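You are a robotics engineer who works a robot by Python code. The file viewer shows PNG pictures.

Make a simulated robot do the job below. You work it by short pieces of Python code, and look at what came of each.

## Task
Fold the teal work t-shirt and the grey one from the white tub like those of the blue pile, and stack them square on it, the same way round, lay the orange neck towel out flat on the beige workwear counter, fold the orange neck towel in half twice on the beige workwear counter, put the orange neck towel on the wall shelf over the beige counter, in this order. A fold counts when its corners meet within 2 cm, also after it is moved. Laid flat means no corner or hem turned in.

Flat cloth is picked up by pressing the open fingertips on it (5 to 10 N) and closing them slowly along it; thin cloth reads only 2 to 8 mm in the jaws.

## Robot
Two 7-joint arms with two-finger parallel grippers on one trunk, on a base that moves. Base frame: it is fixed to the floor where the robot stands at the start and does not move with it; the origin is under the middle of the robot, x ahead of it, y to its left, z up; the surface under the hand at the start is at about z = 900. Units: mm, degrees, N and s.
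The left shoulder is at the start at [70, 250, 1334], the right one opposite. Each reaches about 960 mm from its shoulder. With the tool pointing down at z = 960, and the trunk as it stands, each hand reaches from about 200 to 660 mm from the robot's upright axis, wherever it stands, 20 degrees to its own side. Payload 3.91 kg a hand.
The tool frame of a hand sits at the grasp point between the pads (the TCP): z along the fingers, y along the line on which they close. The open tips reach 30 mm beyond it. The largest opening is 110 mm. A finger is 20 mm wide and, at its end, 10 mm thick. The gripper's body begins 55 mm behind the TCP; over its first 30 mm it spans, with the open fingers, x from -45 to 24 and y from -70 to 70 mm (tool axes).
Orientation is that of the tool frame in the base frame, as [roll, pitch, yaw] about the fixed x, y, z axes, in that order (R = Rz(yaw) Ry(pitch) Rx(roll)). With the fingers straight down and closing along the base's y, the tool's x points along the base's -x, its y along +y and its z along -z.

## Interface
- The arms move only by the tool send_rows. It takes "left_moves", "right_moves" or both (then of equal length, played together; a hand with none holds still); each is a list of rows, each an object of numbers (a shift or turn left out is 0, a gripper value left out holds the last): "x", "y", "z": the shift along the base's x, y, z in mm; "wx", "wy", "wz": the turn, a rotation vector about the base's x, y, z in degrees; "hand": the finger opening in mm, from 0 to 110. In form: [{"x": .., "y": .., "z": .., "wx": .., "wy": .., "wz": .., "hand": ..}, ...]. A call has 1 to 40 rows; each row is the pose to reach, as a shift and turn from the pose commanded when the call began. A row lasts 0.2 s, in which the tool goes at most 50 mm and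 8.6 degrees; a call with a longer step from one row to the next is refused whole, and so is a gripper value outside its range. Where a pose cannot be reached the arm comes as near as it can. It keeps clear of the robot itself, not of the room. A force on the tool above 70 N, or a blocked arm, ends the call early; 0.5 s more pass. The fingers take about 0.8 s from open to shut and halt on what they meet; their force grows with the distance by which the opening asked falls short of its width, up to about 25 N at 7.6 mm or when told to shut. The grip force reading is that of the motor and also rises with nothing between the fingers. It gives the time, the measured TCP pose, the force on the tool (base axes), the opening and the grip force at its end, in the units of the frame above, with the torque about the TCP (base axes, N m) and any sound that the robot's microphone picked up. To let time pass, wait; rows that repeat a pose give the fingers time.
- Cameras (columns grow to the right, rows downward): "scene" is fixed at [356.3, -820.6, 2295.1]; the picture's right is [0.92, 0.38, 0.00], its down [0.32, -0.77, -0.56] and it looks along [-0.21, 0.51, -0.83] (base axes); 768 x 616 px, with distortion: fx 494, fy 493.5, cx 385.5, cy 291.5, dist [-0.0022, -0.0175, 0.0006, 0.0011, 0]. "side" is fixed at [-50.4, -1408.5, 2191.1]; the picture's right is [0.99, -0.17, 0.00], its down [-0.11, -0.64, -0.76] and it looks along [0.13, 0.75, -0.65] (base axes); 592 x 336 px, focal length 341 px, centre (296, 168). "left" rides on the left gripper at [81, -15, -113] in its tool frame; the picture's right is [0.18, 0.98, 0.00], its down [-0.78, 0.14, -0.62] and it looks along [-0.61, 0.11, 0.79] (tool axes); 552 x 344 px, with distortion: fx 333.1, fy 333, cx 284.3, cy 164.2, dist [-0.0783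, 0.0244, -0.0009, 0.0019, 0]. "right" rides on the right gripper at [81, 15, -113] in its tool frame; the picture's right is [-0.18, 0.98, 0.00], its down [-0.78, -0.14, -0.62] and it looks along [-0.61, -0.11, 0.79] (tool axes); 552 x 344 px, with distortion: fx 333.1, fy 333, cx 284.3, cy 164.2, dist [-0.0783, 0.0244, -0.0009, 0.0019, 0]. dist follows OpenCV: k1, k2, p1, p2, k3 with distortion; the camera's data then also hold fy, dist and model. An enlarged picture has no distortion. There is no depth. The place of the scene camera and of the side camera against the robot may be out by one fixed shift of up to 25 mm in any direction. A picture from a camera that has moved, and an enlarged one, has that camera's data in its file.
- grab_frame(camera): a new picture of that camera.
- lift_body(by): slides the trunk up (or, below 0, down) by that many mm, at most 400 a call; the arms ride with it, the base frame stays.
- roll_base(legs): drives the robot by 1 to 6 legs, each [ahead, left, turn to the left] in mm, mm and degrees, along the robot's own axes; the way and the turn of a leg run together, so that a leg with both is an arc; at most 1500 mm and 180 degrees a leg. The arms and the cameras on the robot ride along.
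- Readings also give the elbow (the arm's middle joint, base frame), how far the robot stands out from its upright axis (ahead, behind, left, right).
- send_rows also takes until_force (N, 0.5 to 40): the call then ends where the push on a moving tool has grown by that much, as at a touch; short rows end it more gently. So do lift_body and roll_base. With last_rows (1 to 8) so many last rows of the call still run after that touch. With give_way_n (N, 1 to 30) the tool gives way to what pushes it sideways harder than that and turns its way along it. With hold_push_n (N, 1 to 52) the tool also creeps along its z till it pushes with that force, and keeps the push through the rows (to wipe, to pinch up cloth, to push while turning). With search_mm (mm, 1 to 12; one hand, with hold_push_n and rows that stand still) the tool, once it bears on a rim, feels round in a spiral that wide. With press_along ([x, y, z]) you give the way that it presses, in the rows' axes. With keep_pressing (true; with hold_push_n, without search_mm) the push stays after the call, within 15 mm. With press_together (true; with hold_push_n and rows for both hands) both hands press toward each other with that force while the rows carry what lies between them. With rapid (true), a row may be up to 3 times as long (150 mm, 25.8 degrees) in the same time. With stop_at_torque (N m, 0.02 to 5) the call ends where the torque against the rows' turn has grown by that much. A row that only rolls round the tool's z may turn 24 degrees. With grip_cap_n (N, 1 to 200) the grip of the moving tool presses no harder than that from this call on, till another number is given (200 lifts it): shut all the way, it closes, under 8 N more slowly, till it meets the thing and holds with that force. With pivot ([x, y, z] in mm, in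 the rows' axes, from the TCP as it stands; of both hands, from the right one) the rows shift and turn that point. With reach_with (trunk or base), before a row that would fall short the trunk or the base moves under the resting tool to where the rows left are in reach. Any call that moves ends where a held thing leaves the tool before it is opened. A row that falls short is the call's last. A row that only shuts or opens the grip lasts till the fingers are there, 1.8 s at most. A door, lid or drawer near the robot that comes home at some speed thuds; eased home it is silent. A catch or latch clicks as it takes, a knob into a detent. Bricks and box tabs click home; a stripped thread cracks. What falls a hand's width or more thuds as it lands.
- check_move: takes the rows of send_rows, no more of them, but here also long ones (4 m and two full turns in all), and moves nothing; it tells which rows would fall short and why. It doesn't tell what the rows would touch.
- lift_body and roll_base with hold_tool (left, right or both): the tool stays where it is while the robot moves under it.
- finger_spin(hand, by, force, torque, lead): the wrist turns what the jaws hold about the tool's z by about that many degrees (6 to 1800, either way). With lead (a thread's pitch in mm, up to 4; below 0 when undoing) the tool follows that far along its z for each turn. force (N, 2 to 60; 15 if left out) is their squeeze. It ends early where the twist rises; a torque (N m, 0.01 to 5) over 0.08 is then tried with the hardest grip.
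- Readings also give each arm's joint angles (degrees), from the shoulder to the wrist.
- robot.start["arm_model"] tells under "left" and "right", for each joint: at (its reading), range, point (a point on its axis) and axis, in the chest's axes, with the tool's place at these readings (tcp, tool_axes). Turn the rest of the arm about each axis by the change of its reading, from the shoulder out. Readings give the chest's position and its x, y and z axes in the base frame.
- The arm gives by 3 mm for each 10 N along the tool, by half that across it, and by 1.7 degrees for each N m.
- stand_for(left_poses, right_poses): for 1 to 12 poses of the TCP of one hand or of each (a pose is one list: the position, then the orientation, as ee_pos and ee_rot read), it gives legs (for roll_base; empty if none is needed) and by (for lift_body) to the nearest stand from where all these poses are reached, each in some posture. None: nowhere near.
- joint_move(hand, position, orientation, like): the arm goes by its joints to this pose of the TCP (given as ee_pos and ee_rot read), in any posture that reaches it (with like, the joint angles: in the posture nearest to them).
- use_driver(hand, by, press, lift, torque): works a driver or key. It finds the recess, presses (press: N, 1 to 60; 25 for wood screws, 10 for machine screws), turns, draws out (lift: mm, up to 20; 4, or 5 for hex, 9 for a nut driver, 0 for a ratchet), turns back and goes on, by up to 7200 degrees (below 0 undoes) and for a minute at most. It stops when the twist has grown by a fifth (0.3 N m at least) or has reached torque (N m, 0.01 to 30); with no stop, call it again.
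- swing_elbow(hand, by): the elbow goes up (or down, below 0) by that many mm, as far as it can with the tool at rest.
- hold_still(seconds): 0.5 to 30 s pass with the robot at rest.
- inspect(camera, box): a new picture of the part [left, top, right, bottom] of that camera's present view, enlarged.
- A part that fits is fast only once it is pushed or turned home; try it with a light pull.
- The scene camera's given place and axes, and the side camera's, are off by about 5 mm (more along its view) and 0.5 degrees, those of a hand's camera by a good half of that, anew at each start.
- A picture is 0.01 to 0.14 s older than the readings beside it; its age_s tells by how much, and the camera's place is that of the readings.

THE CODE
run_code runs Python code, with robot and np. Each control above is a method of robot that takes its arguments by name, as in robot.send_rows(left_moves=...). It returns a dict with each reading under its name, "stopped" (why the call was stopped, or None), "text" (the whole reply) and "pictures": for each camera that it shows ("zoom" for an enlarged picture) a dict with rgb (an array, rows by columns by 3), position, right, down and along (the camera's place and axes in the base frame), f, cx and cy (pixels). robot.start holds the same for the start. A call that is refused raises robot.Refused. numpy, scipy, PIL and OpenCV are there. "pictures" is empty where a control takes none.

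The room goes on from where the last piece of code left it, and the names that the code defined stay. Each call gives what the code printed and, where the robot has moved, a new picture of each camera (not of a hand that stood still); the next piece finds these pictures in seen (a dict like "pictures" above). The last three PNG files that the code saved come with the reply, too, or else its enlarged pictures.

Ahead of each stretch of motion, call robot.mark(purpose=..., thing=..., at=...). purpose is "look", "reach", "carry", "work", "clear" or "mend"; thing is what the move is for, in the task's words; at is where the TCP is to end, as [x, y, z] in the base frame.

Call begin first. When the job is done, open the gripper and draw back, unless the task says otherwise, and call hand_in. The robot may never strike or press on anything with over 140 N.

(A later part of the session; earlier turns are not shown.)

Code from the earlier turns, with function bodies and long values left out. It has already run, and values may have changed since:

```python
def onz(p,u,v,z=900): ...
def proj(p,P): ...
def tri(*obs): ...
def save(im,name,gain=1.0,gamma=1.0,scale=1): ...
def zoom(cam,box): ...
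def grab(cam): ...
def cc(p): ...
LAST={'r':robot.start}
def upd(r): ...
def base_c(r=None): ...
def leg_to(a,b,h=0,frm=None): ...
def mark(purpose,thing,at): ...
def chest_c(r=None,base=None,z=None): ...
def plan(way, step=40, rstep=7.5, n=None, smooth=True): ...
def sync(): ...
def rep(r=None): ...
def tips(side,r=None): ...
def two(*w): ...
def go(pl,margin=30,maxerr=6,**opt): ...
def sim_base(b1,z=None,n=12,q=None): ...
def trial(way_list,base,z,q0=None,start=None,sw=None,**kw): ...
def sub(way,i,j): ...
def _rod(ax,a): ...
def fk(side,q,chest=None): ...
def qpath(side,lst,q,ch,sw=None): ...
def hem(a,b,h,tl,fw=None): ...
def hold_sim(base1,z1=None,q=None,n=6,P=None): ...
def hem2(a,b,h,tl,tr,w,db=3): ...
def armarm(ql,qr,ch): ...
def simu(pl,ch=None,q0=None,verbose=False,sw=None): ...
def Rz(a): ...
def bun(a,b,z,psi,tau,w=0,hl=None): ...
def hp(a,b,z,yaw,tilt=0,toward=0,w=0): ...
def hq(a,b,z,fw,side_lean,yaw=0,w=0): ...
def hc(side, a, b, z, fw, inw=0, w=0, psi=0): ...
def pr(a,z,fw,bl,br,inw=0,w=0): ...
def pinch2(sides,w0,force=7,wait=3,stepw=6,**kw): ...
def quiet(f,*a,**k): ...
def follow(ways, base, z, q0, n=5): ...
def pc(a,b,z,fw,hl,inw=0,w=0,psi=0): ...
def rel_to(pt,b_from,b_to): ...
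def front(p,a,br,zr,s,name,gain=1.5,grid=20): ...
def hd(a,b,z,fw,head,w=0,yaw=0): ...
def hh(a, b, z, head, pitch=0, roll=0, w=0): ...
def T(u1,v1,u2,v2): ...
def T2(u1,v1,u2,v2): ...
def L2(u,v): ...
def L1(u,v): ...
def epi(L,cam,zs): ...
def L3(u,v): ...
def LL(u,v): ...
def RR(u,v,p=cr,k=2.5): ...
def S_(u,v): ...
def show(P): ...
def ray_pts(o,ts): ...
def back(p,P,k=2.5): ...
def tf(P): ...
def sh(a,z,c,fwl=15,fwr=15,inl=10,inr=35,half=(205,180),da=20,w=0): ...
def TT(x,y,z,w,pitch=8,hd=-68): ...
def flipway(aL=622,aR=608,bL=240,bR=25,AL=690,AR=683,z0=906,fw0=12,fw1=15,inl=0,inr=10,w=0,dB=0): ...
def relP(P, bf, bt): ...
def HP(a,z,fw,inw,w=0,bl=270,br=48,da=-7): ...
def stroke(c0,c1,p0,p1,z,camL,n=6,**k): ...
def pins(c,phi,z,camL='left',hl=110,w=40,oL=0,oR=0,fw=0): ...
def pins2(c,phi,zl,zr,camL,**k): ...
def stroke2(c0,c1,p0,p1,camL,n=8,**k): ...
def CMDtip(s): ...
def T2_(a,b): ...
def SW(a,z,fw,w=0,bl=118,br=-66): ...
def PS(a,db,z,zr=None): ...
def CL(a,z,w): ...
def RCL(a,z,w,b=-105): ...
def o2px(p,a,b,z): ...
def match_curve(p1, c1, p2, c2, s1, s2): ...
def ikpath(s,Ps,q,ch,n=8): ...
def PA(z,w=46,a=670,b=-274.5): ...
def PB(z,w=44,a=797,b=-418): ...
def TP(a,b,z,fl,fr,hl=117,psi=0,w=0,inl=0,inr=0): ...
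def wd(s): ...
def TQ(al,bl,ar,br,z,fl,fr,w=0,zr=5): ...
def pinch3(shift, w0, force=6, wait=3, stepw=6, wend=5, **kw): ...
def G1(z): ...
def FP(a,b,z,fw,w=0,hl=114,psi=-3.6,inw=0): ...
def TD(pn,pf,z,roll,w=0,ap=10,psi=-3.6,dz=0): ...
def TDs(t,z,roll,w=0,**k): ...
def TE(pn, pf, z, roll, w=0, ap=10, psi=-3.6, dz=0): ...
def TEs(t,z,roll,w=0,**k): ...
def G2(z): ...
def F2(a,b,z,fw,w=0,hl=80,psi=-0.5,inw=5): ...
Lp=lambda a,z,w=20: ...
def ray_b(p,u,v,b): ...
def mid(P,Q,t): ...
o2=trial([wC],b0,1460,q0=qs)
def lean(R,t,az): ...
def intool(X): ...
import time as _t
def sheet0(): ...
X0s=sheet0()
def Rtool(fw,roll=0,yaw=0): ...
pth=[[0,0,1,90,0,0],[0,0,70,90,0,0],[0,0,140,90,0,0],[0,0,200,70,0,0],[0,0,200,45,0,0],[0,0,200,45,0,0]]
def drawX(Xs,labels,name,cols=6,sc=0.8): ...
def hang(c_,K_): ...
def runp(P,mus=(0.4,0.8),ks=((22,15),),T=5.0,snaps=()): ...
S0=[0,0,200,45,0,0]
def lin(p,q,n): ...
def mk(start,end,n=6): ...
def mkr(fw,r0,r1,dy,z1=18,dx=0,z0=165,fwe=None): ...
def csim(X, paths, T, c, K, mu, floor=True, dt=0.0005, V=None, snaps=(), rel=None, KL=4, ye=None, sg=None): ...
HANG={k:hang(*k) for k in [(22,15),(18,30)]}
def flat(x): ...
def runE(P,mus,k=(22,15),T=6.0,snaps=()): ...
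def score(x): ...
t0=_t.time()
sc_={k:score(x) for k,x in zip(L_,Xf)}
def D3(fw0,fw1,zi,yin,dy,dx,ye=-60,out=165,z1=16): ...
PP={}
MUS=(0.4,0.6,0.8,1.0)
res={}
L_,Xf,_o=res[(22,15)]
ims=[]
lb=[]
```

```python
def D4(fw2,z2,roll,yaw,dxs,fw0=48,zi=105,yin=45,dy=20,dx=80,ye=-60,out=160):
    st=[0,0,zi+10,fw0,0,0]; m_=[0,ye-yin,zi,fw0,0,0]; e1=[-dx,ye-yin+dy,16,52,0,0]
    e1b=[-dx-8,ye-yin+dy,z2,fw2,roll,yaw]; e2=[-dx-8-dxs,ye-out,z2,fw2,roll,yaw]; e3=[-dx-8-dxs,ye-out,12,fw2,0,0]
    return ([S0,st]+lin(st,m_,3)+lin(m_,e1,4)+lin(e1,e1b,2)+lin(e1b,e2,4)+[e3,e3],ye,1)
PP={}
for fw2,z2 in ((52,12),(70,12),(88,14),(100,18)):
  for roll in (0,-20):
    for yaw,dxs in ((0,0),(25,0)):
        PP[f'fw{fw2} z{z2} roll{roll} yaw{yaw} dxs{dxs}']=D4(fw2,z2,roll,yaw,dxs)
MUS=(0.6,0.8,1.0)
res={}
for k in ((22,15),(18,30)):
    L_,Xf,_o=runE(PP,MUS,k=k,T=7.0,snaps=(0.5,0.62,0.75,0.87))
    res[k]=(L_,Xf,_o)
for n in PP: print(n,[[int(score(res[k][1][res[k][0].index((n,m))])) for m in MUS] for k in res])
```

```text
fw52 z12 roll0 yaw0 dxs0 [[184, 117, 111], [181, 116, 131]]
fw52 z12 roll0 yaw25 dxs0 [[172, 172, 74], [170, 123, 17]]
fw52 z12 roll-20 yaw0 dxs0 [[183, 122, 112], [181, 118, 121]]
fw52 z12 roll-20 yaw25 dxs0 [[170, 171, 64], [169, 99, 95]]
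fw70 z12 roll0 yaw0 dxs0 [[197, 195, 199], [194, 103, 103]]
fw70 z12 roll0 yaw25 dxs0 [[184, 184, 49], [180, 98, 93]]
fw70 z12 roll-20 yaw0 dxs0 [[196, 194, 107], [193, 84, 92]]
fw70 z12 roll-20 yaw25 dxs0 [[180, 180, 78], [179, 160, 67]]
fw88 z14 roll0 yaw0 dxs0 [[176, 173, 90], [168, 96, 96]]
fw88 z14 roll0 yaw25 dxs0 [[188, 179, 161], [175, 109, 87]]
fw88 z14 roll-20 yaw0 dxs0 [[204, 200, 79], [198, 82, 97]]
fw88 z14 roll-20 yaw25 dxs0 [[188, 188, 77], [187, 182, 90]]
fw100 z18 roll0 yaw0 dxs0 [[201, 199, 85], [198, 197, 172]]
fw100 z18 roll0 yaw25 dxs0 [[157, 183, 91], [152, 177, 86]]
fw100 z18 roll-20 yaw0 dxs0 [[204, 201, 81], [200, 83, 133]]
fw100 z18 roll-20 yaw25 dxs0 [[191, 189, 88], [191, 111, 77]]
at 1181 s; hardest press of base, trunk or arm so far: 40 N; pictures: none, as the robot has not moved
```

```python
import io, contextlib
def HS(a,b,z,fw,w=0,psi=90): return hc('right',a,b,z,fw,0,w,psi)
seq=[HS(84,495,1420,48),HS(189,495,1407,48),HS(169,420,1318,52),HS(169,416,1315,70),HS(310,418,1315,70),HS(310,425,1315,52),HS(310,360,1360,52,30)]
qinit=np.array([82.9,-13,-61.5,66.1,76.6,-59.3,-97.3])
def test(base,zc,seq=seq):
    ch=chest_c(base,zc) if False else None
    buf=io.StringIO()
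    with contextlib.redirect_stdout(buf):
        o=trial([{'right':[seq[0]]}],base,zc,q0={'right':qinit,'left':o2['left']})
        n0=len(buf.getvalue())
        o=trial([{'right':[s]} for s in seq[1:]],base,zc,q0=o)
    txt=buf.getvalue()[n0:]
    import re
    errs=[int(x) for x in re.findall(r'err (\d+)',txt)]
    return max(errs),txt
t0=_t.time()
for h_ in (10,22,34):
  for b_ in (-70,-10):
    print(h_,b_,[ (a_,test((a_,b_,h_),1500)[0]) for a_ in (-420,-330,-240,-150)])
print(_t.time()-t0)
```

```text
10 -70 [(-420, 882), (-330, 156), (-240, 104), (-150, 116)]
10 -10 [(-420, 94), (-330, 0), (-240, 0), (-150, 10)]
22 -70 [(-420, 13), (-330, 0), (-240, 0), (-150, 0)]
22 -10 [(-420, 0), (-330, 0), (-240, 0), (-150, 0)]
34 -70 [(-420, 0), (-330, 0), (-240, 0), (-150, 0)]
34 -10 [(-420, 0), (-330, 0), (-240, 0), (-150, 0)]
1.1450762748718262
at 1181 s; hardest press of base, trunk or arm so far: 40 N; pictures: none, as the robot has not moved
```

```python
for base,zc in (((-270,-55,24),1460),((-270,-55,24),1495),((-250,-50,30),1480)):
    print(base,zc); print(test(base,zc)[1])
print(robot.start['arm_model']['right'].keys())
for k,v in robot.start['arm_model']['right'].items():
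    if isinstance(v,list) and len(v)==7: print([j['range'] for j in v])
```

```text
(-270, -55, 24) 1460
 sim right 3 rows; clear (111, 'lwall', 18, 0) err 0 q [85, -10, -67, 67, 69, -62, -82] elb [ 216.  -18. 1433.] sw 67
 sim right 4 rows; clear (17, 'shelf', 17, 3) err 0 q [74, 3, -72, 90, 58, -57, -72] elb [ 248. -101. 1353.] sw 66
 sim right 3 rows; clear (-9, 'shelf', 17, 2) err 0 q [63, 8, -70, 96, 44, -40, -69] elb [ 237. -140. 1287.] sw 60
 sim right 4 rows; clear (-11, 'shelf', 17, 3) err 0 q [72, 11, -73, 77, 78, -29, -99] elb [ 264. -153. 1343.] sw 69
 sim right 3 rows; clear (-5, 'shelf', 17, 0) err 0 q [81, 6, -77, 70, 82, -46, -96] elb [ 264. -113. 1402.] sw 75
 sim right 2 rows; clear (46, 'shelf', 17, 0) err 0 q [83, 15, -75, 82, 83, -50, -91] elb [ 285. -175. 1421.] sw 76

(-270, -55, 24) 1495
 sim right 3 rows; clear (111, 'lwall', 18, 0) err 0 q [82, -9, -69, 69, 67, -60, -82] elb [ 217.  -22. 1448.] sw 67
 sim right 4 rows; clear (17, 'shelf', 17, 3) err 0 q [71, 4, -74, 90, 56, -54, -72] elb [ 244. -106. 1369.] sw 66
 sim right 3 rows; clear (-9, 'shelf', 17, 2) err 0 q [61, 8, -71, 95, 42, -37, -70] elb [ 229. -146. 1305.] sw 60
 sim right 4 rows; clear (-11, 'shelf', 17, 3) err 0 q [72, 11, -78, 76, 81, -24, -101] elb [ 263. -156. 1375.] sw 73
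 sim right 3 rows; clear (-5, 'shelf', 17, 0) err 0 q [80, 6, -82, 69, 83, -42, -96] elb [ 264. -116. 1432.] sw 79
 sim right 2 rows; clear (46, 'shelf', 17, 0) err 0 q [83, 16, -80, 82, 83, -45, -91] elb [ 286. -181. 1454.] sw 80

(-250, -50, 30) 1480
 sim right 3 rows; clear (111, 'lwall', 18, 0) err 0 q [82, -1, -68, 78, 64, -63, -73] elb [ 265.  -11. 1434.] sw 68
 sim right 4 rows; clear (17, 'shelf', 17, 3) err 0 q [71, 11, -72, 98, 52, -58, -64] elb [ 289.  -91. 1358.] sw 67
 sim right 3 rows; clear (-9, 'shelf', 17, 2) err 0 q [60, 15, -70, 104, 35, -42, -61] elb [ 274. -132. 1292.] sw 61
 sim right 4 rows; clear (-11, 'shelf', 17, 3) err 0 q [71, 21, -77, 87, 66, -25, -83] elb [ 310. -158. 1363.] sw 74
 sim right 3 rows; clear (-5, 'shelf', 17, 0) err 0 q [81, 16, -81, 81, 76, -43, -85] elb [ 314. -118. 1421.] sw 79
 sim right 2 rows; clear (46, 'shelf', 17, 0) err 0 q [83, 25, -79, 92, 78, -47, -82] elb [ 330. -180. 1442.] sw 80

dict_keys(['at', 'range', 'point', 'axis', 'slides', 'tcp', 'tool_axes'])
Traceback (most recent call last):
  File "code446", line 5, in <module>
    if isinstance(v,list) and len(v)==7: print([j['range'] for j in v])
                                                ~^^^^^^^^^
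TypeError: 'float' object is not subscriptable
at 1181 s; hardest press of base, trunk or arm so far: 40 N; pictures: none, as the robot has not moved
```

```python
S10=(-270,-55,24); b0=tuple(base_c())
Rready=relP(HS(70,440,1450,48),S10,b0)
Lfin=relP(hc('left',170,240,990,45,0,30,20),S10,b0)
print(Rready[0],Lfin[0])
Lnow=hc('left',160,175,1104,40,0,30,0); Rnow=hc('right',90,-45,1300,45,0,0,15)
wD=two((mid(Lnow,Lfin,0.45),hc('right',90,0,1410,46,0,0,28)),(mid(Lnow,Lfin,0.9),hc('right',92,130,1450,47,0,0,50)),(Lfin,Rready))
plD=plan(wD,step=32,rstep=5.5)
o4=simu(plD,verbose=True)
sim_base(S10,1460,q=o4)
print(leg_to(*S10))
```

```text
[  68.6  232.6 1470.1] [  71.8   31.1 1011.2]
0 [ 133.  158. 1113.] [ 26.  42. -46. 119.  17. -77. -37.] [-221.  441. 1191.] 57 89 lwall 0
1 [ 124.  140. 1099.] [ 25.  40. -48. 119.  13. -77. -36.] [-225.  430. 1180.] 55 100 lwall 0
2 [ 116.  124. 1086.] [ 23.  39. -50. 119.   9. -77. -34.] [-228.  420. 1170.] 54 110 lwall 0
3 [ 108.  107. 1072.] [ 22.  37. -51. 119.   6. -76. -33.] [-231.  409. 1160.] 52 121 lwall 0
4 [ 100.   90. 1058.] [ 21.  35. -53. 118.   2. -76. -32.] [-235.  397. 1149.] 50 133 lwall 0
5 [  91.   71. 1044.] [ 20.  33. -55. 117.  -2. -75. -31.] [-240.  384. 1139.] 47 146 lwall 0
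6 [  84.   56. 1031.] [ 19.  31. -56. 116.  -5. -75. -30.] [-244.  373. 1130.] 45 147 counter 0
7 [  79.   46. 1023.] [ 18.  30. -57. 115.  -7. -74. -29.] [-247.  366. 1125.] 44 143 counter 0
8 [  76.   40. 1019.] [ 18.  29. -58. 114.  -8. -74. -29.] [-248.  362. 1123.] 43 140 counter 0
9 [  74.   36. 1015.] [ 17.  29. -58. 114.  -9. -74. -29.] [-249.  358. 1120.] 42 139 counter 0
10 [  72.   32. 1012.] [ 17.  28. -59. 114.  -9. -74. -28.] [-250.  356. 1119.] 42 138 counter 0
11 [  72.   31. 1011.] [ 17.  28. -59. 113. -10. -74. -28.] [-251.  355. 1118.] 42 137 counter 0
 sim left 12 rows; clear (89, 'lwall', 7, 0) err 0 q [17, 28, -59, 113, -10, -74, -28] elb [-251.  355. 1118.] sw 42
0 [  70.  -46. 1358.] [  67.   17.  -64.  128.   35. -108.  -22.] [  15. -409. 1320.] 62 277 pile 0
1 [  70.  -36. 1390.] [  70.   15.  -61.  127.   40. -108.  -25.] [  24. -398. 1339.] 61 292 pile 0
2 [  71.  -23. 1416.] [  73.   13.  -59.  125.   43. -107.  -27.] [  31. -385. 1354.] 61 305 pile 0
3 [  71.   -7. 1433.] [  74.   11.  -58.  123.   45. -106.  -30.] [  36. -374. 1365.] 61 315 pile 0
4 [  73.   16. 1447.] [  76.    9.  -57.  120.   47. -103.  -34.] [  40. -360. 1374.] 60 322 pile 0
5 [  75.   46. 1459.] [ 77.   6. -57. 116.  49. -99. -39.] [  43. -339. 1382.] 60 329 pile 0
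6 [  77.   79. 1467.] [ 78.   3. -57. 112.  50. -96. -43.] [  45. -317. 1389.] 60 334 shelf 0
7 [  78.  111. 1470.] [ 79.   0. -57. 107.  51. -92. -48.] [  45. -297. 1392.] 59 315 shelf 0
8 [  77.  141. 1470.] [ 79.  -2. -58. 103.  52. -89. -52.] [  43. -277. 1394.] 59 297 shelf 0
9 [  75.  171. 1470.] [ 79.  -5. -58.  99.  53. -85. -56.] [  41. -257. 1396.] 59 278 shelf 0
10 [  72.  202. 1470.] [ 80.  -9. -59.  95.  55. -82. -60.] [  37. -235. 1399.] 59 259 shelf 0
11 [  69.  233. 1470.] [ 80. -12. -59.  90.  56. -79. -65.] [  32. -213. 1403.] 58 241 shelf 0
 sim right 12 rows; clear (241, 'shelf', 17, 11) err 0 q [80, -12, -59, 90, 56, -79, -65] elb [  32. -213. 1403.] sw 58
 sim base {'left': (100, 'counter', 18, np.float64(1.0)), 'right': (168, 'lwall', 18, np.float64(1.0))}
[157.75138017421284, -16.128581022813705, 22.5]
at 1181 s; hardest press of base, trunk or arm so far: 40 N; pictures: none, as the robot has not moved
```

```python
print(LAST['r']['stands out'])
mark('carry','orange neck towel',[69,233,1470])
r=go(plD)
sim_base(S10,1460)
```

```text
[610.0, 290.0, 600.0, 430.0]
 sim left 12 rows; clear (89, 'lwall', 7, 0) err 0 q [17, 28, -59, 113, -10, -74, -28] elb [-251.  355. 1118.] sw 42
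 sim right 12 rows; clear (241, 'shelf', 17, 11) err 0 q [80, -12, -59, 90, 56, -79, -65] elb [  32. -213. 1403.] sw 58
t 1184.2 stopped: None | base [-426.4  -74.     1.5] chest z 1461.7
  left tcp [  72.1   31.9 1011.4] z [0.7, -0.03, -0.71] y [0.71, -0.03, 0.7] F [ 0.4 -0.3  1.6] w 30.0 g 0.1 elb [-253.  353. 1119.] q [17, 28, -58, 114, -10, -74, -28] sw 41 clr 140 counter
  right tcp [  68.4  232.8 1469.4] z [0.29, 0.69, -0.67] y [-0.26, -0.62, -0.74] F [-0.9  0.2 -0.4] w 10.0 g 25.1 elb [  39. -234. 1442.] q [86, -9, -65, 90, 62, -73, -61] sw 68 clr 242 shelf
  extra {'hardest press of base, trunk or arm so far': '40 N', 'stops so far': 1}
 sim base {'left': (101, 'counter', 18, np.float64(1.0)), 'right': (169, 'lwall', 18, np.float64(1.0))}
at 1185 s; hardest press of base, trunk or arm so far: 40 N; pictures: scene, right, left, side
```

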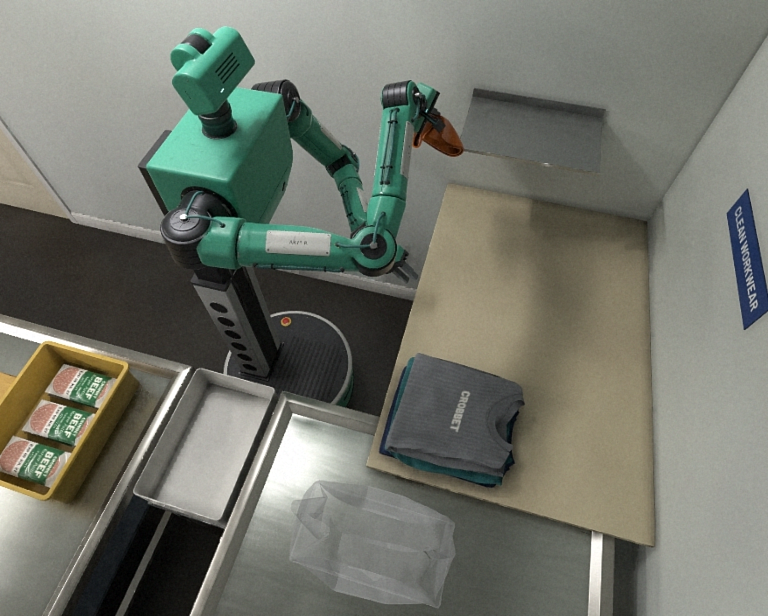

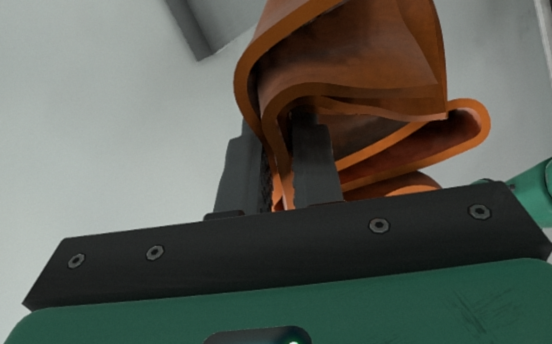

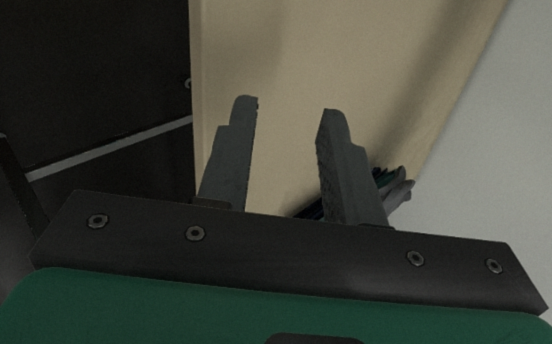

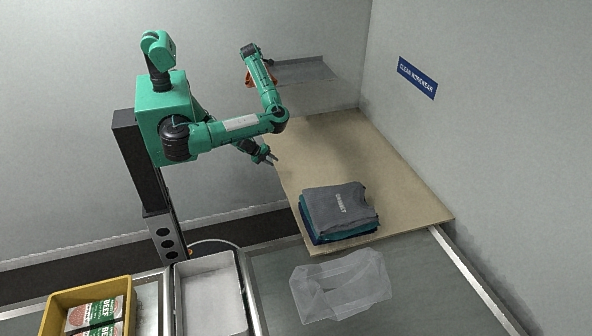

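```python
zs=zoom('scene',[450,75,620,185]); save(zs['rgb'],'z1.png',gain=1.2,scale=1.4)
zd=zoom('side',[255,45,345,100]); save(zd['rgb'],'z2.png',gain=1.2,scale=1.6)
p1=grab('right'); save(p1['rgb'],'r.png',scale=2,gain=1.2)
for nm,X in (('NF',(144,335,1297)),('FF',(566,335,1297)),('NB',(144,598,1297)),('FB',(566,598,1297)),('NBlip',(144,598,1328))):
    X=np.array(X,float); print(nm,np.round(np.array(proj(zs,X)[:2])*1.4),np.round(np.array(proj(zd,X)[:2])*1.6),np.round(np.array(proj(p1,X)[:2])*2))
```

```text
NF [125. 588.] [248. 414.] [ 654. -172.]
FF [1025.  832.] [948. 359.] [ -59666. -289332.]
NB [274. 274.] [196. 225.] [398.  -1.]
FB [1104.  478.] [834. 180.] [ -187. -1341.]
NBlip [285. 221.] [194. 179.] [360.  13.]
at 1186 s; hardest press of base, trunk or arm so far: 40 N; pictures: z1.png, z2.png, r.png
```

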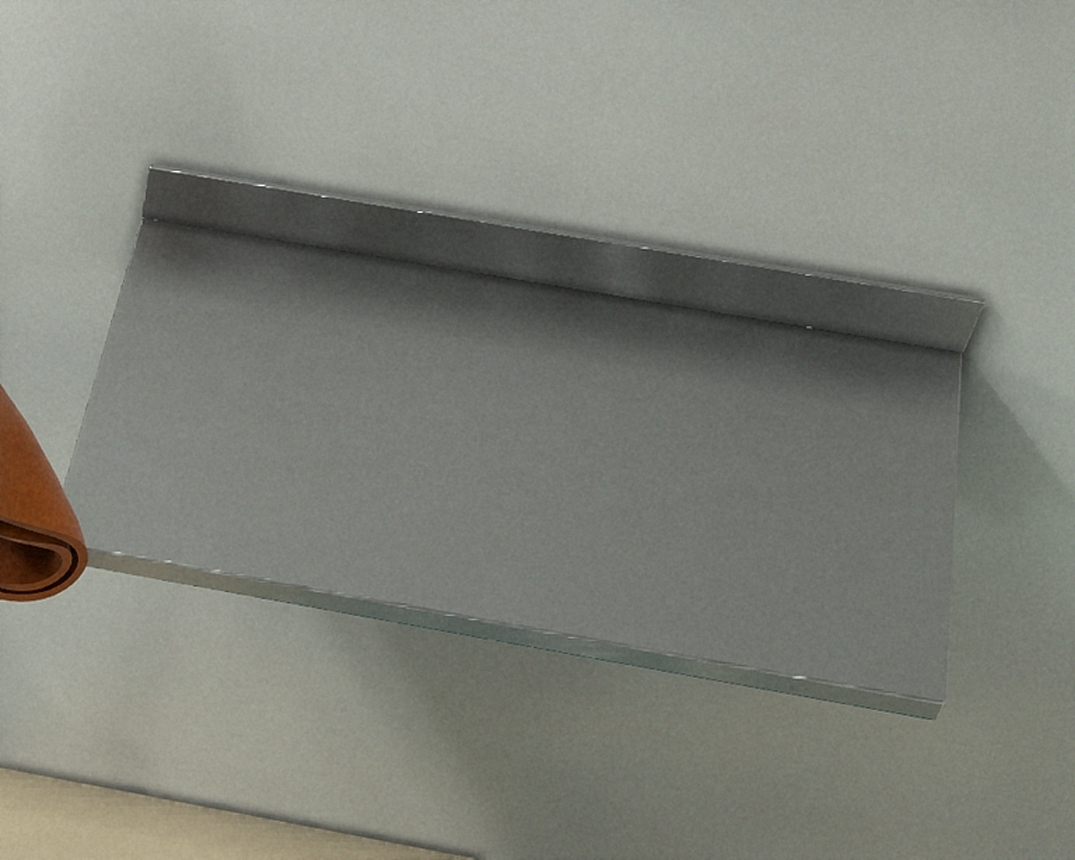

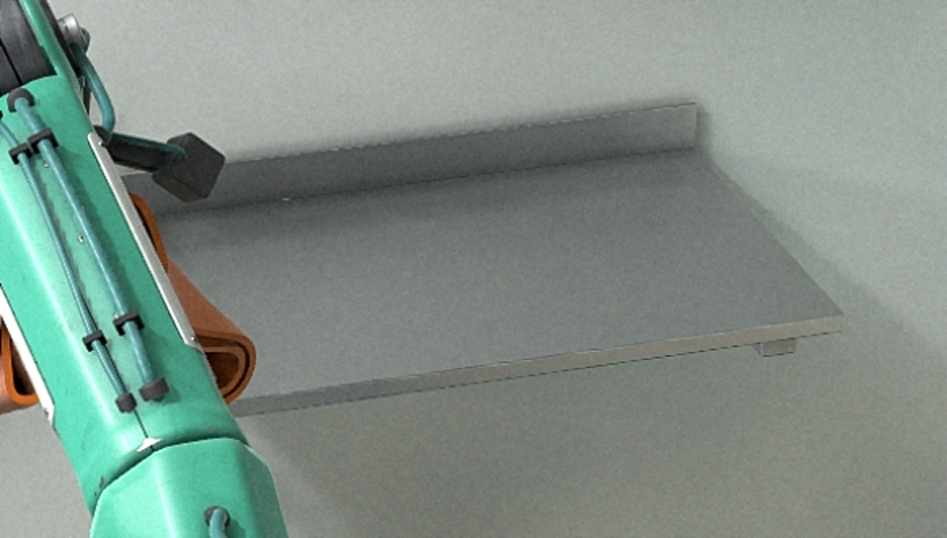

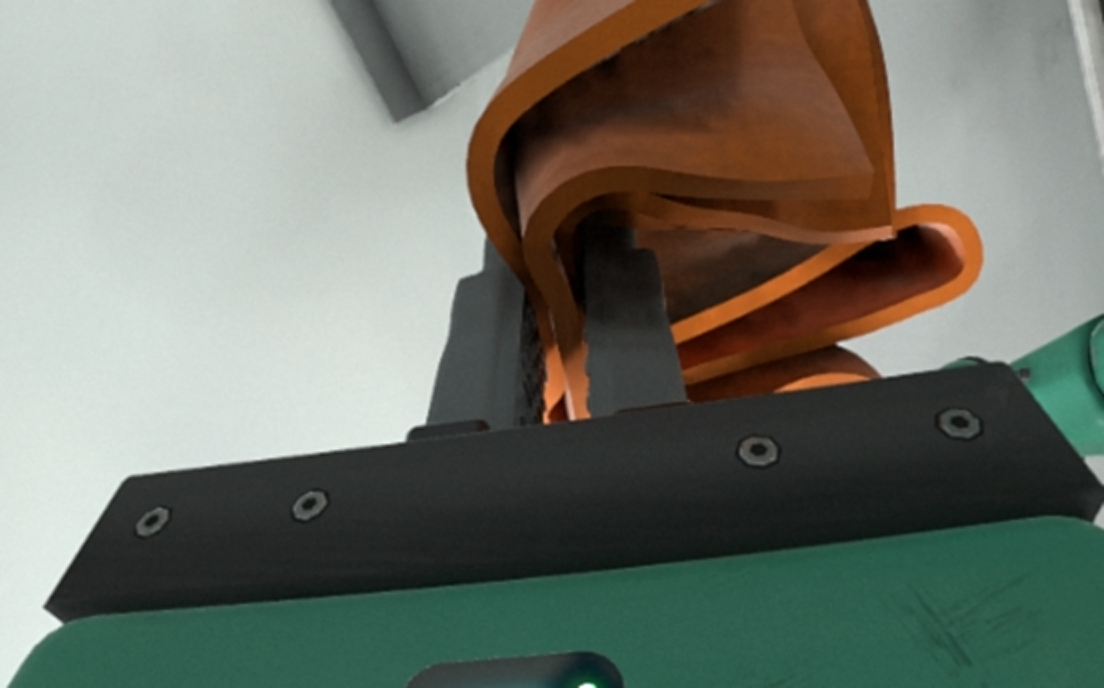

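```python
print('FF',tri((zs,943/1.4,702/1.4),(zd,843/1.6,315/1.6)))
print('FB',tri((zs,963/1.4,352/1.4),(zd,697/1.6,150/1.6)))
print('FBlip',tri((zs,984/1.4,301/1.4),(zd,695/1.6,103/1.6)))
print('NB',tri((zs,143/1.4,219/1.4),(p1,427/2,106/2)))
print('NBlip',tri((zs,150/1.4,167/1.4),(p1,396/2,122/2)))
for z_ in (1297,1302):
    print(z_,[np.round(onz(zs,u/1.4,v/1.4,z_)[:2]).tolist() for u,v in ((143,219),(68,478),(100,550),(943,702),(963,352))])
for nm,X in (('NF',(144,335,1297)),('FF',(566,335,1297)),('NB',(144,598,1297)),('FB',(566,598,1297))):
    X=np.array(X,float); print(nm,np.round(np.array(proj(cc(zs),X)[:2])*1.4),np.round(np.array(proj(cc(zd),X)[:2])*1.6),np.round(np.array(proj(cc(p1),X)[:2])*2))
```

```text
FF (array([ 519.2,  405.4, 1296.6]), [1.2084507191229, 1.2084507191227358])
FB (array([ 488.4,  671.4, 1294.4]), [2.7463799210579367, 2.7463799210578954])
FBlip (array([ 486.7,  671.5, 1325.7]), [1.1045571404752905, 1.1045571404754448])
NB (array([  70.2,  599.7, 1308.8]), [0.08872016458232206, 0.08872016458247511])
NBlip (array([  68.2,  606.8, 1333.9]), [0.3311608626018636, 0.33116086260185595])
1297 [[67.0, 617.0], [94.0, 401.0], [125.0, 357.0], [518.0, 406.0], [486.0, 671.0]]
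1302 [[68.0, 609.0], [95.0, 395.0], [126.0, 351.0], [518.0, 400.0], [486.0, 663.0]]
NF [ 50. 546.] [172. 408.] [660. -48.]
FF [946. 708.] [844. 315.] [-1868. -8943.]
NB [144. 226.] [ 77. 225.] [434. 104.]
FB [964. 361.] [696. 148.] [  90. -588.]
at 1186 s; hardest press of base, trunk or arm so far: 40 N; pictures: none, as the robot has not moved
```

```python
mark('carry','orange neck towel',[70,418,1470])
r=upd(robot.roll_base(legs=[leg_to(*S10)])); sync(); rep()
zs=zoom('scene',[400,40,620,190]); save(zs['rgb'],'z1.png',gain=1.2,scale=1.4)
p1=grab('right'); save(p1['rgb'],'r.png',scale=2,gain=1.2)
for nm,X in (('NF',(144,335,1297)),('NB',(144,598,1297)),('NBlip',(144,598,1328))):
    X=np.array(X,float); print(nm,np.round(np.array(proj(cc(p1),X)[:2])*2))
print(tips('right'))
```

```text
t 1188.3 stopped: None | base [-270.6  -56.8   24. ] chest z 1461.4
  left tcp [ 149.3  233.  1011.5] z [0.66, 0.24, -0.71] y [0.67, 0.24, 0.71] F [-0.2 -0.2  1.4] w 30.0 g 0.1 elb [-275.  406. 1119.] q [16, 28, -58, 114, -10, -74, -28] sw 41 clr 101 counter
  right tcp [  69.5  417.1 1469.3] z [0.0, 0.74, -0.67] y [-0.0, -0.67, -0.74] F [-1.1  0.3 -0.2] w 10.0 g 24.7 elb [ 221.  -26. 1442.] q [86, -9, -65, 90, 62, -73, -60] sw 68 clr 168 lwall
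  extra {'hardest press of base, trunk or arm so far': '40 N', 'stops so far': 1}
NF [1513. -364.]
NB [ 554. -150.]
NBlip [ 501. -137.]
[  69.5  439.4 1449.2]
at 1191 s; hardest press of base, trunk or arm so far: 40 N; pictures: scene, right, left, side, z1.png, r.png
```

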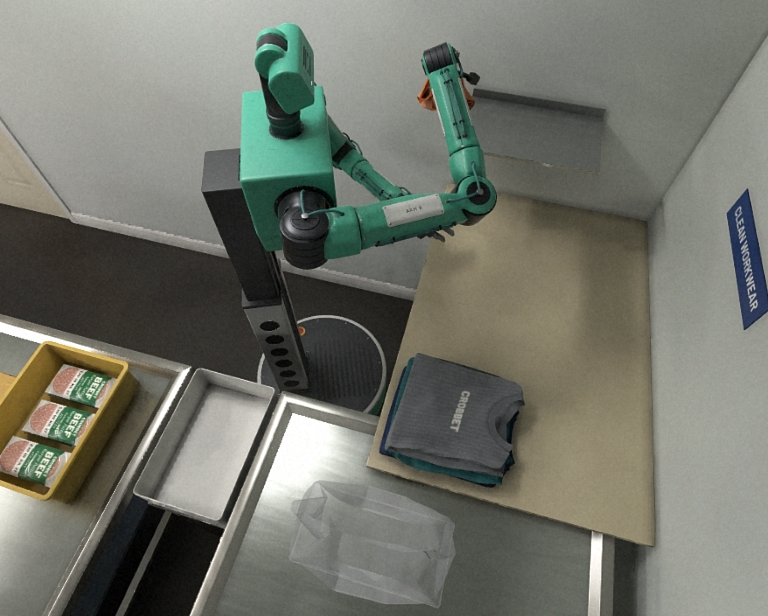

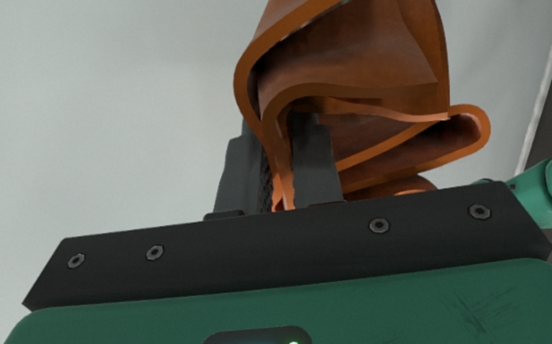

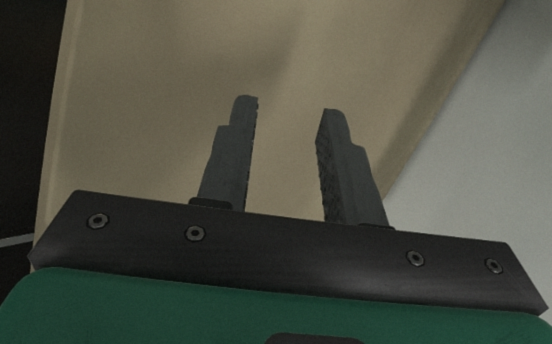

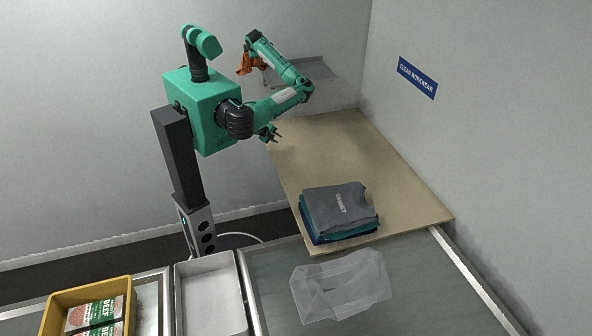

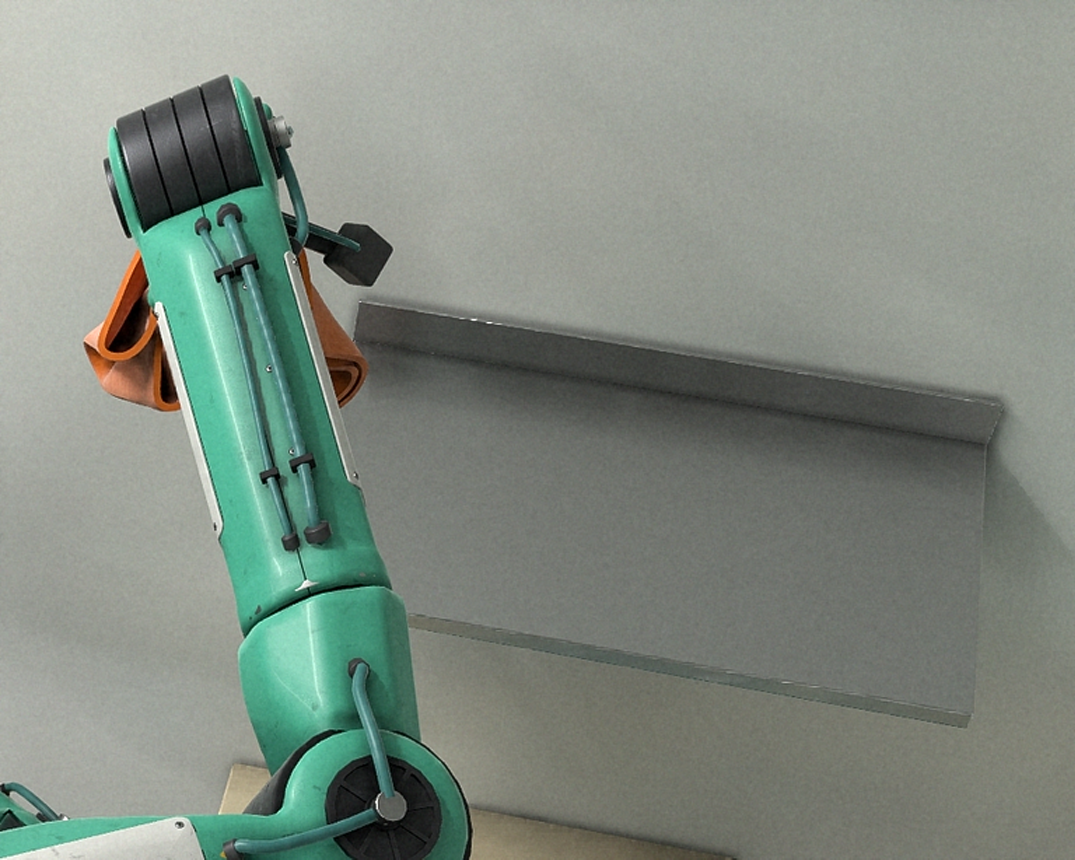

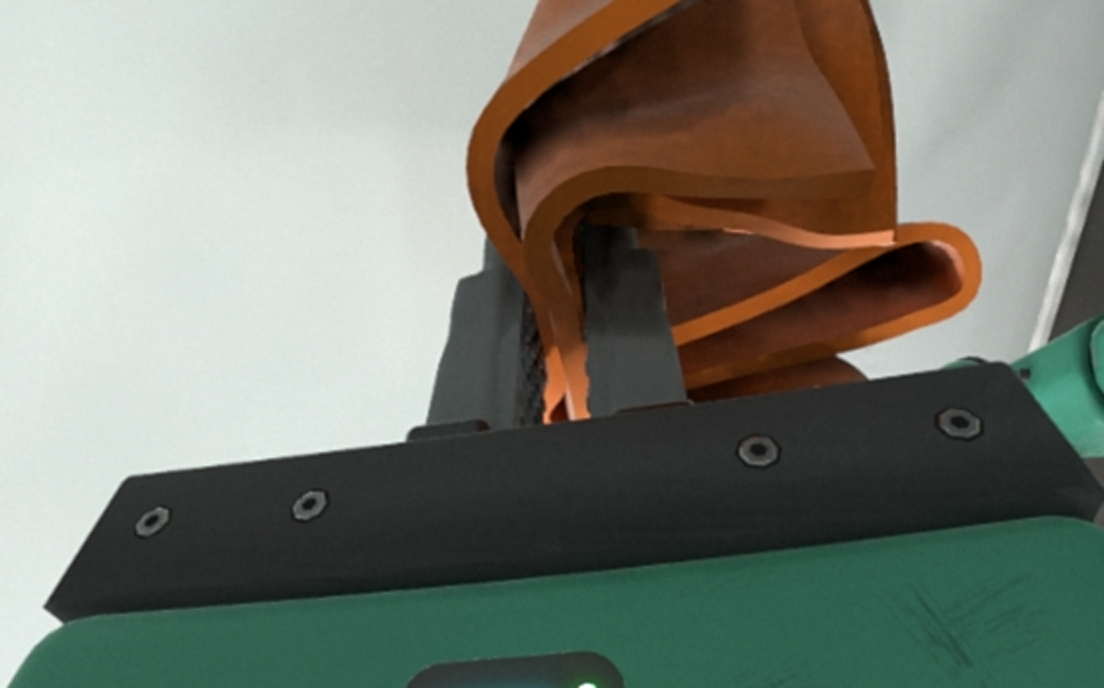

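```python
zs=zoom('scene',[405,55,495,125]); save(zs['rgb'],'z1.png',gain=1.2,scale=1.2)
zd=zoom('side',[225,35,285,85]); save(zd['rgb'],'z2.png',gain=1.2,scale=1.6)
```

```text
at 1191 s; hardest press of base, trunk or arm so far: 40 N; pictures: z1.png, z2.png
```

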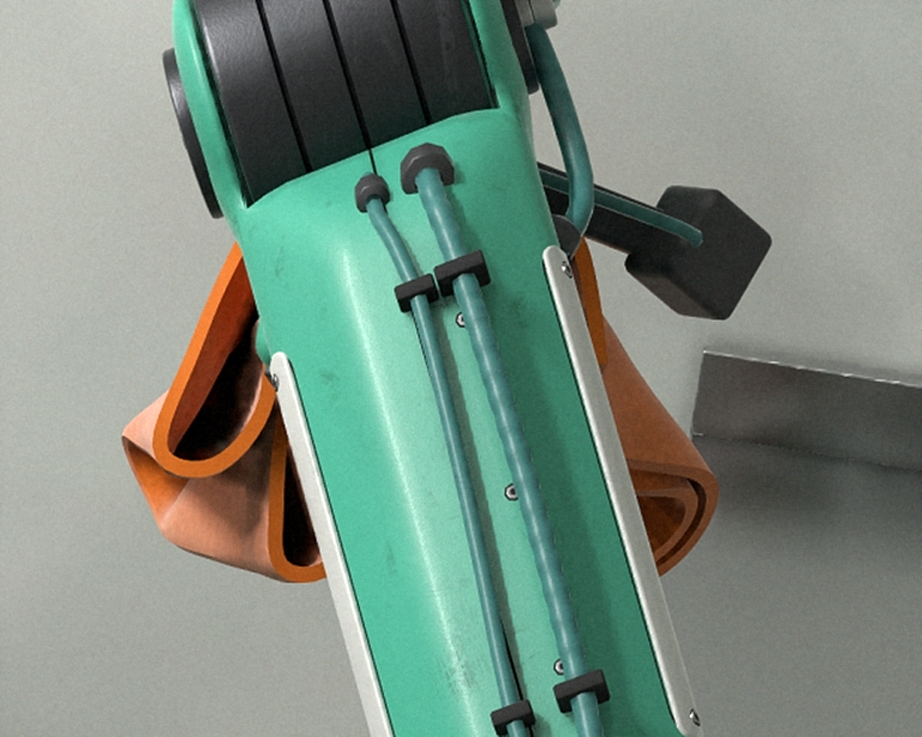

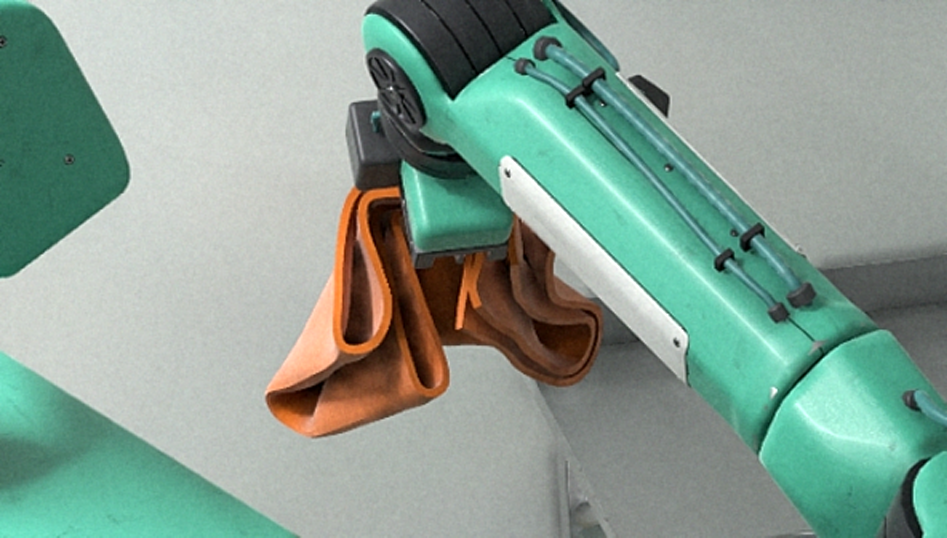

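```python
T_=tips('right'); A_,B_=cc(zs),cc(zd)
for nm,(u1,v1),(u2,v2) in (('Lfold tip',(123,437),(267,395)),('L lowest',(165,540),(310,436)),('L lower loop',(300,580),(433,396)),('L upper loop',(198,476),(358,353)),('R outer',(718,495),(604,320)),('R lowest',(655,577),(562,386))):
    X,e=tri((A_,u1/1.2,v1/1.2),(B_,u2/1.6,v2/1.6)); print(nm,np.round(X),'rel',np.round(X-T_),np.round(e,1))
x=HANG[(22,15)]-[0,0,200]
print('sim Rfold',np.round(x[-1,0]),'Lfold',np.round(x[-1,-1]),'Lcorner',np.round(x[0,-1]),'Rcorner',np.round(x[0,0]))
```

```text
Lfold tip [ -20.  475. 1350.] rel [ -90.   36. -100.] [2. 2.]
L lowest [  -1.  455. 1332.] rel [ -71.   15. -117.] [0.9 0.9]
L lower loop [  55.  377. 1382.] rel [-15. -63. -67.] [1.7 1.7]
L upper loop [  20.  386. 1405.] rel [-50. -54. -44.] [0.6 0.6]
R outer [ 164.  460. 1375.] rel [ 95.  20. -75.] [1.6 1.6]
R lowest [ 146.  489. 1325.] rel [  77.   50. -125.] [0.7 0.7]
sim Rfold [ 18. -58. -98.] Lfold [ -22.   49. -152.] Lcorner [-89. -35. -78.] Rcorner [-74. -12. -17.]
at 1191 s; hardest press of base, trunk or arm so far: 40 N; pictures: none, as the robot has not moved
```

```python
cs=[(c_,K_) for c_ in (20,25,30) for K_ in (25,50,90)]
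X=np.repeat((X0s+[0,0,1])[None],len(cs),0)
Xh,_o=csim(X,[pth]*len(cs),2.5,[c_ for c_,_ in cs],[k_ for _,k_ in cs],[0.6]*len(cs),dt=2.5e-4)
for k,x in zip(cs,Xh):
    HANG[k]=x; x=x-[0,0,200]; f_=lambda p:np.round([-p[1],p[0],p[2]])
    print(k,'Rfold',f_(x[-1,0]),'Lfold',f_(x[-1,-1]),'Lcorner',f_(x[0,-1]),'Rcorner',f_(x[0,0]))
```

```text
(20, 25) Rfold [ 61.  17. -96.] Lfold [ -53.  -24. -150.] Lcorner [ 40. -81. -80.] Rcorner [  7. -74. -18.]
(20, 50) Rfold [ 72.  24. -86.] Lfold [ -66.  -29. -146.] Lcorner [ 38. -76. -83.] Rcorner [ 13. -72. -20.]
(20, 90) Rfold [ 79.  34. -77.] Lfold [ -79.  -32. -140.] Lcorner [ 32. -74. -86.] Rcorner [ 20. -69. -21.]
(25, 25) Rfold [ 72.  31. -84.] Lfold [ -66.  -26. -146.] Lcorner [ 24. -93. -80.] Rcorner [ 26. -71. -17.]
(25, 50) Rfold [ 79.  41. -73.] Lfold [ -79.  -29. -140.] Lcorner [ 20. -91. -82.] Rcorner [ 34. -69. -16.]
(25, 90) Rfold [ 82.  49. -65.] Lfold [ -89.  -29. -136.] Lcorner [ 13. -90. -84.] Rcorner [ 41. -65. -14.]
(30, 25) Rfold [ 78.  45. -72.] Lfold [ -77.  -25. -142.] Lcorner [   6. -103.  -77.] Rcorner [ 46. -65.  -8.]
(30, 50) Rfold [ 80.  54. -62.] Lfold [ -87.  -25. -137.] Lcorner [  -2. -104.  -77.] Rcorner [ 53. -61.  -6.]
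(30, 90) Rfold [ 80.  60. -57.] Lfold [ -92.  -23. -135.] Lcorner [  -9. -106.  -76.] Rcorner [ 57. -58.  -3.]
at 1191 s; hardest press of base, trunk or arm so far: 40 N; pictures: none, as the robot has not moved
```

```python
def D5(yin,dy,dx,fw2=68,out=160,fw0=48):
    ye=yin
    st=[0,0,150,fw0,0,0]; e1=[-dx,dy,16,52,0,0]
    e1b=[-dx-4,dy,13,fw2,0,0]; e2=[-dx-4,min(dy,ye-out),13,fw2,0,0]
    return ([S0,st]+lin(st,e1,6)+lin(e1,e1b,2)+lin(e1b,e2,4)+[e2],ye,1)
PP={}
for yin,dy in ((25,0),(45,15),(65,30),(65,0),(100,0),(100,-40),(300,0),(300,-40),(300,-80)):
    PP[f'yin{yin} dy{dy}']=D5(yin,dy,80)
MUS=(0.35,0.5,0.65,0.8,1.0)
res={}
for k in ((25,50),(20,90),(22,15)):
    L=[(n,m) for m in MUS for n in PP]
    X=np.array([HANG[k] for n,m in L])
    Xf,o=csim(X,[PP[n][0] for n,m in L],5.5,[k[0]]*len(L),[k[1]]*len(L),[m for n,m in L],ye=[PP[n][1] for n,m in L],sg=[1]*len(L),dt=4e-4,snaps=(0.5,))
    res[k]=(L,Xf,o)
for n in PP: print(n,[[int(np.nan_to_num(score(res[k][1][res[k][0].index((n,m))]))) for m in MUS] for k in res])
```

```text
yin25 dy0 [[199, 198, 197, 196, 110], [197, 195, 193, 192, 84], [197, 196, 194, 193, 78]]
yin45 dy15 [[199, 198, 200, 199, 111], [198, 197, 110, 84, 79], [198, 198, 132, 193, 99]]
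yin65 dy30 [[199, 198, 200, 200, 139], [198, 197, 124, 78, 80], [198, 198, 52, 51, 58]]
yin65 dy0 [[199, 199, 201, 200, 106], [198, 196, 195, 106, 66], [198, 199, 140, 42, 42]]
yin100 dy0 [[200, 201, 201, 201, 68], [198, 198, 198, 58, 42], [199, 196, 108, 38, 38]]
yin100 dy-40 [[200, 199, 202, 188, 116], [199, 198, 161, 56, 32], [200, 153, 43, 50, 53]]
yin300 dy0 [[198, 142, 127, 96, 85], [159, 128, 96, 52, 48], [125, 68, 58, 37, 37]]
yin300 dy-40 [[197, 197, 168, 124, 96], [197, 165, 127, 55, 41], [199, 108, 46, 49, 51]]
yin300 dy-80 [[196, 196, 196, 197, 144], [194, 194, 178, 92, 56], [195, 195, 83, 72, 78]]
at 1191 s; hardest press of base, trunk or arm so far: 40 N; pictures: none, as the robot has not moved
```

```python
mark('carry','orange neck towel',[164,440,1405])
way={'right':[HS(130,480,1452,48),HS(164,494,1440,48),HS(164,478,1410,49),HS(164,462,1386,50)]}
r=go(plan(way,step=18),margin=20)
def looks(box1=(430,70,540,160),box2=(235,40,305,100)):
    global zs,zd,p1
    zs=zoom('scene',list(box1)); save(zs['rgb'],'z1.png',gain=1.2,scale=1.2)
    zd=zoom('side',list(box2)); save(zd['rgb'],'z2.png',gain=1.2,scale=1.6)
    p1=grab('right'); save(p1['rgb'],'r.png',scale=2,gain=1.2)
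looks()
```

```text
sim right 10 rows; clear (86, 'shelf', 17, 9) err 0 q [79, -5, -67, 81, 62, -63, -75] elb [ 231.  -46. 1396.] sw 64
t 1194.2 stopped: None | base [-270.6  -56.9   24. ] chest z 1461.4
  left tcp [ 149.2  232.9 1011.3] z [0.66, 0.24, -0.71] y [0.67, 0.24, 0.71] F [ 0.1 -0.1  1.2] w 30.0 g 0.1 elb [-275.  406. 1119.] q [16, 28, -58, 114, -10, -74, -28] sw 41 clr 101 counter
  right tcp [ 164.   438.6 1406. ] z [-0.0, 0.77, -0.64] y [-0.0, -0.64, -0.77] F [-0.9 -0.1 -0.4] w 10.0 g 24.7 elb [ 230.  -48. 1395.] q [79, -5, -66, 81, 62, -64, -75] sw 64 clr 88 shelf
  extra {'hardest press of base, trunk or arm so far': '40 N', 'stops so far': 1}
at 1195 s; hardest press of base, trunk or arm so far: 40 N; pictures: scene, right, side, z1.png, z2.png, r.png
```

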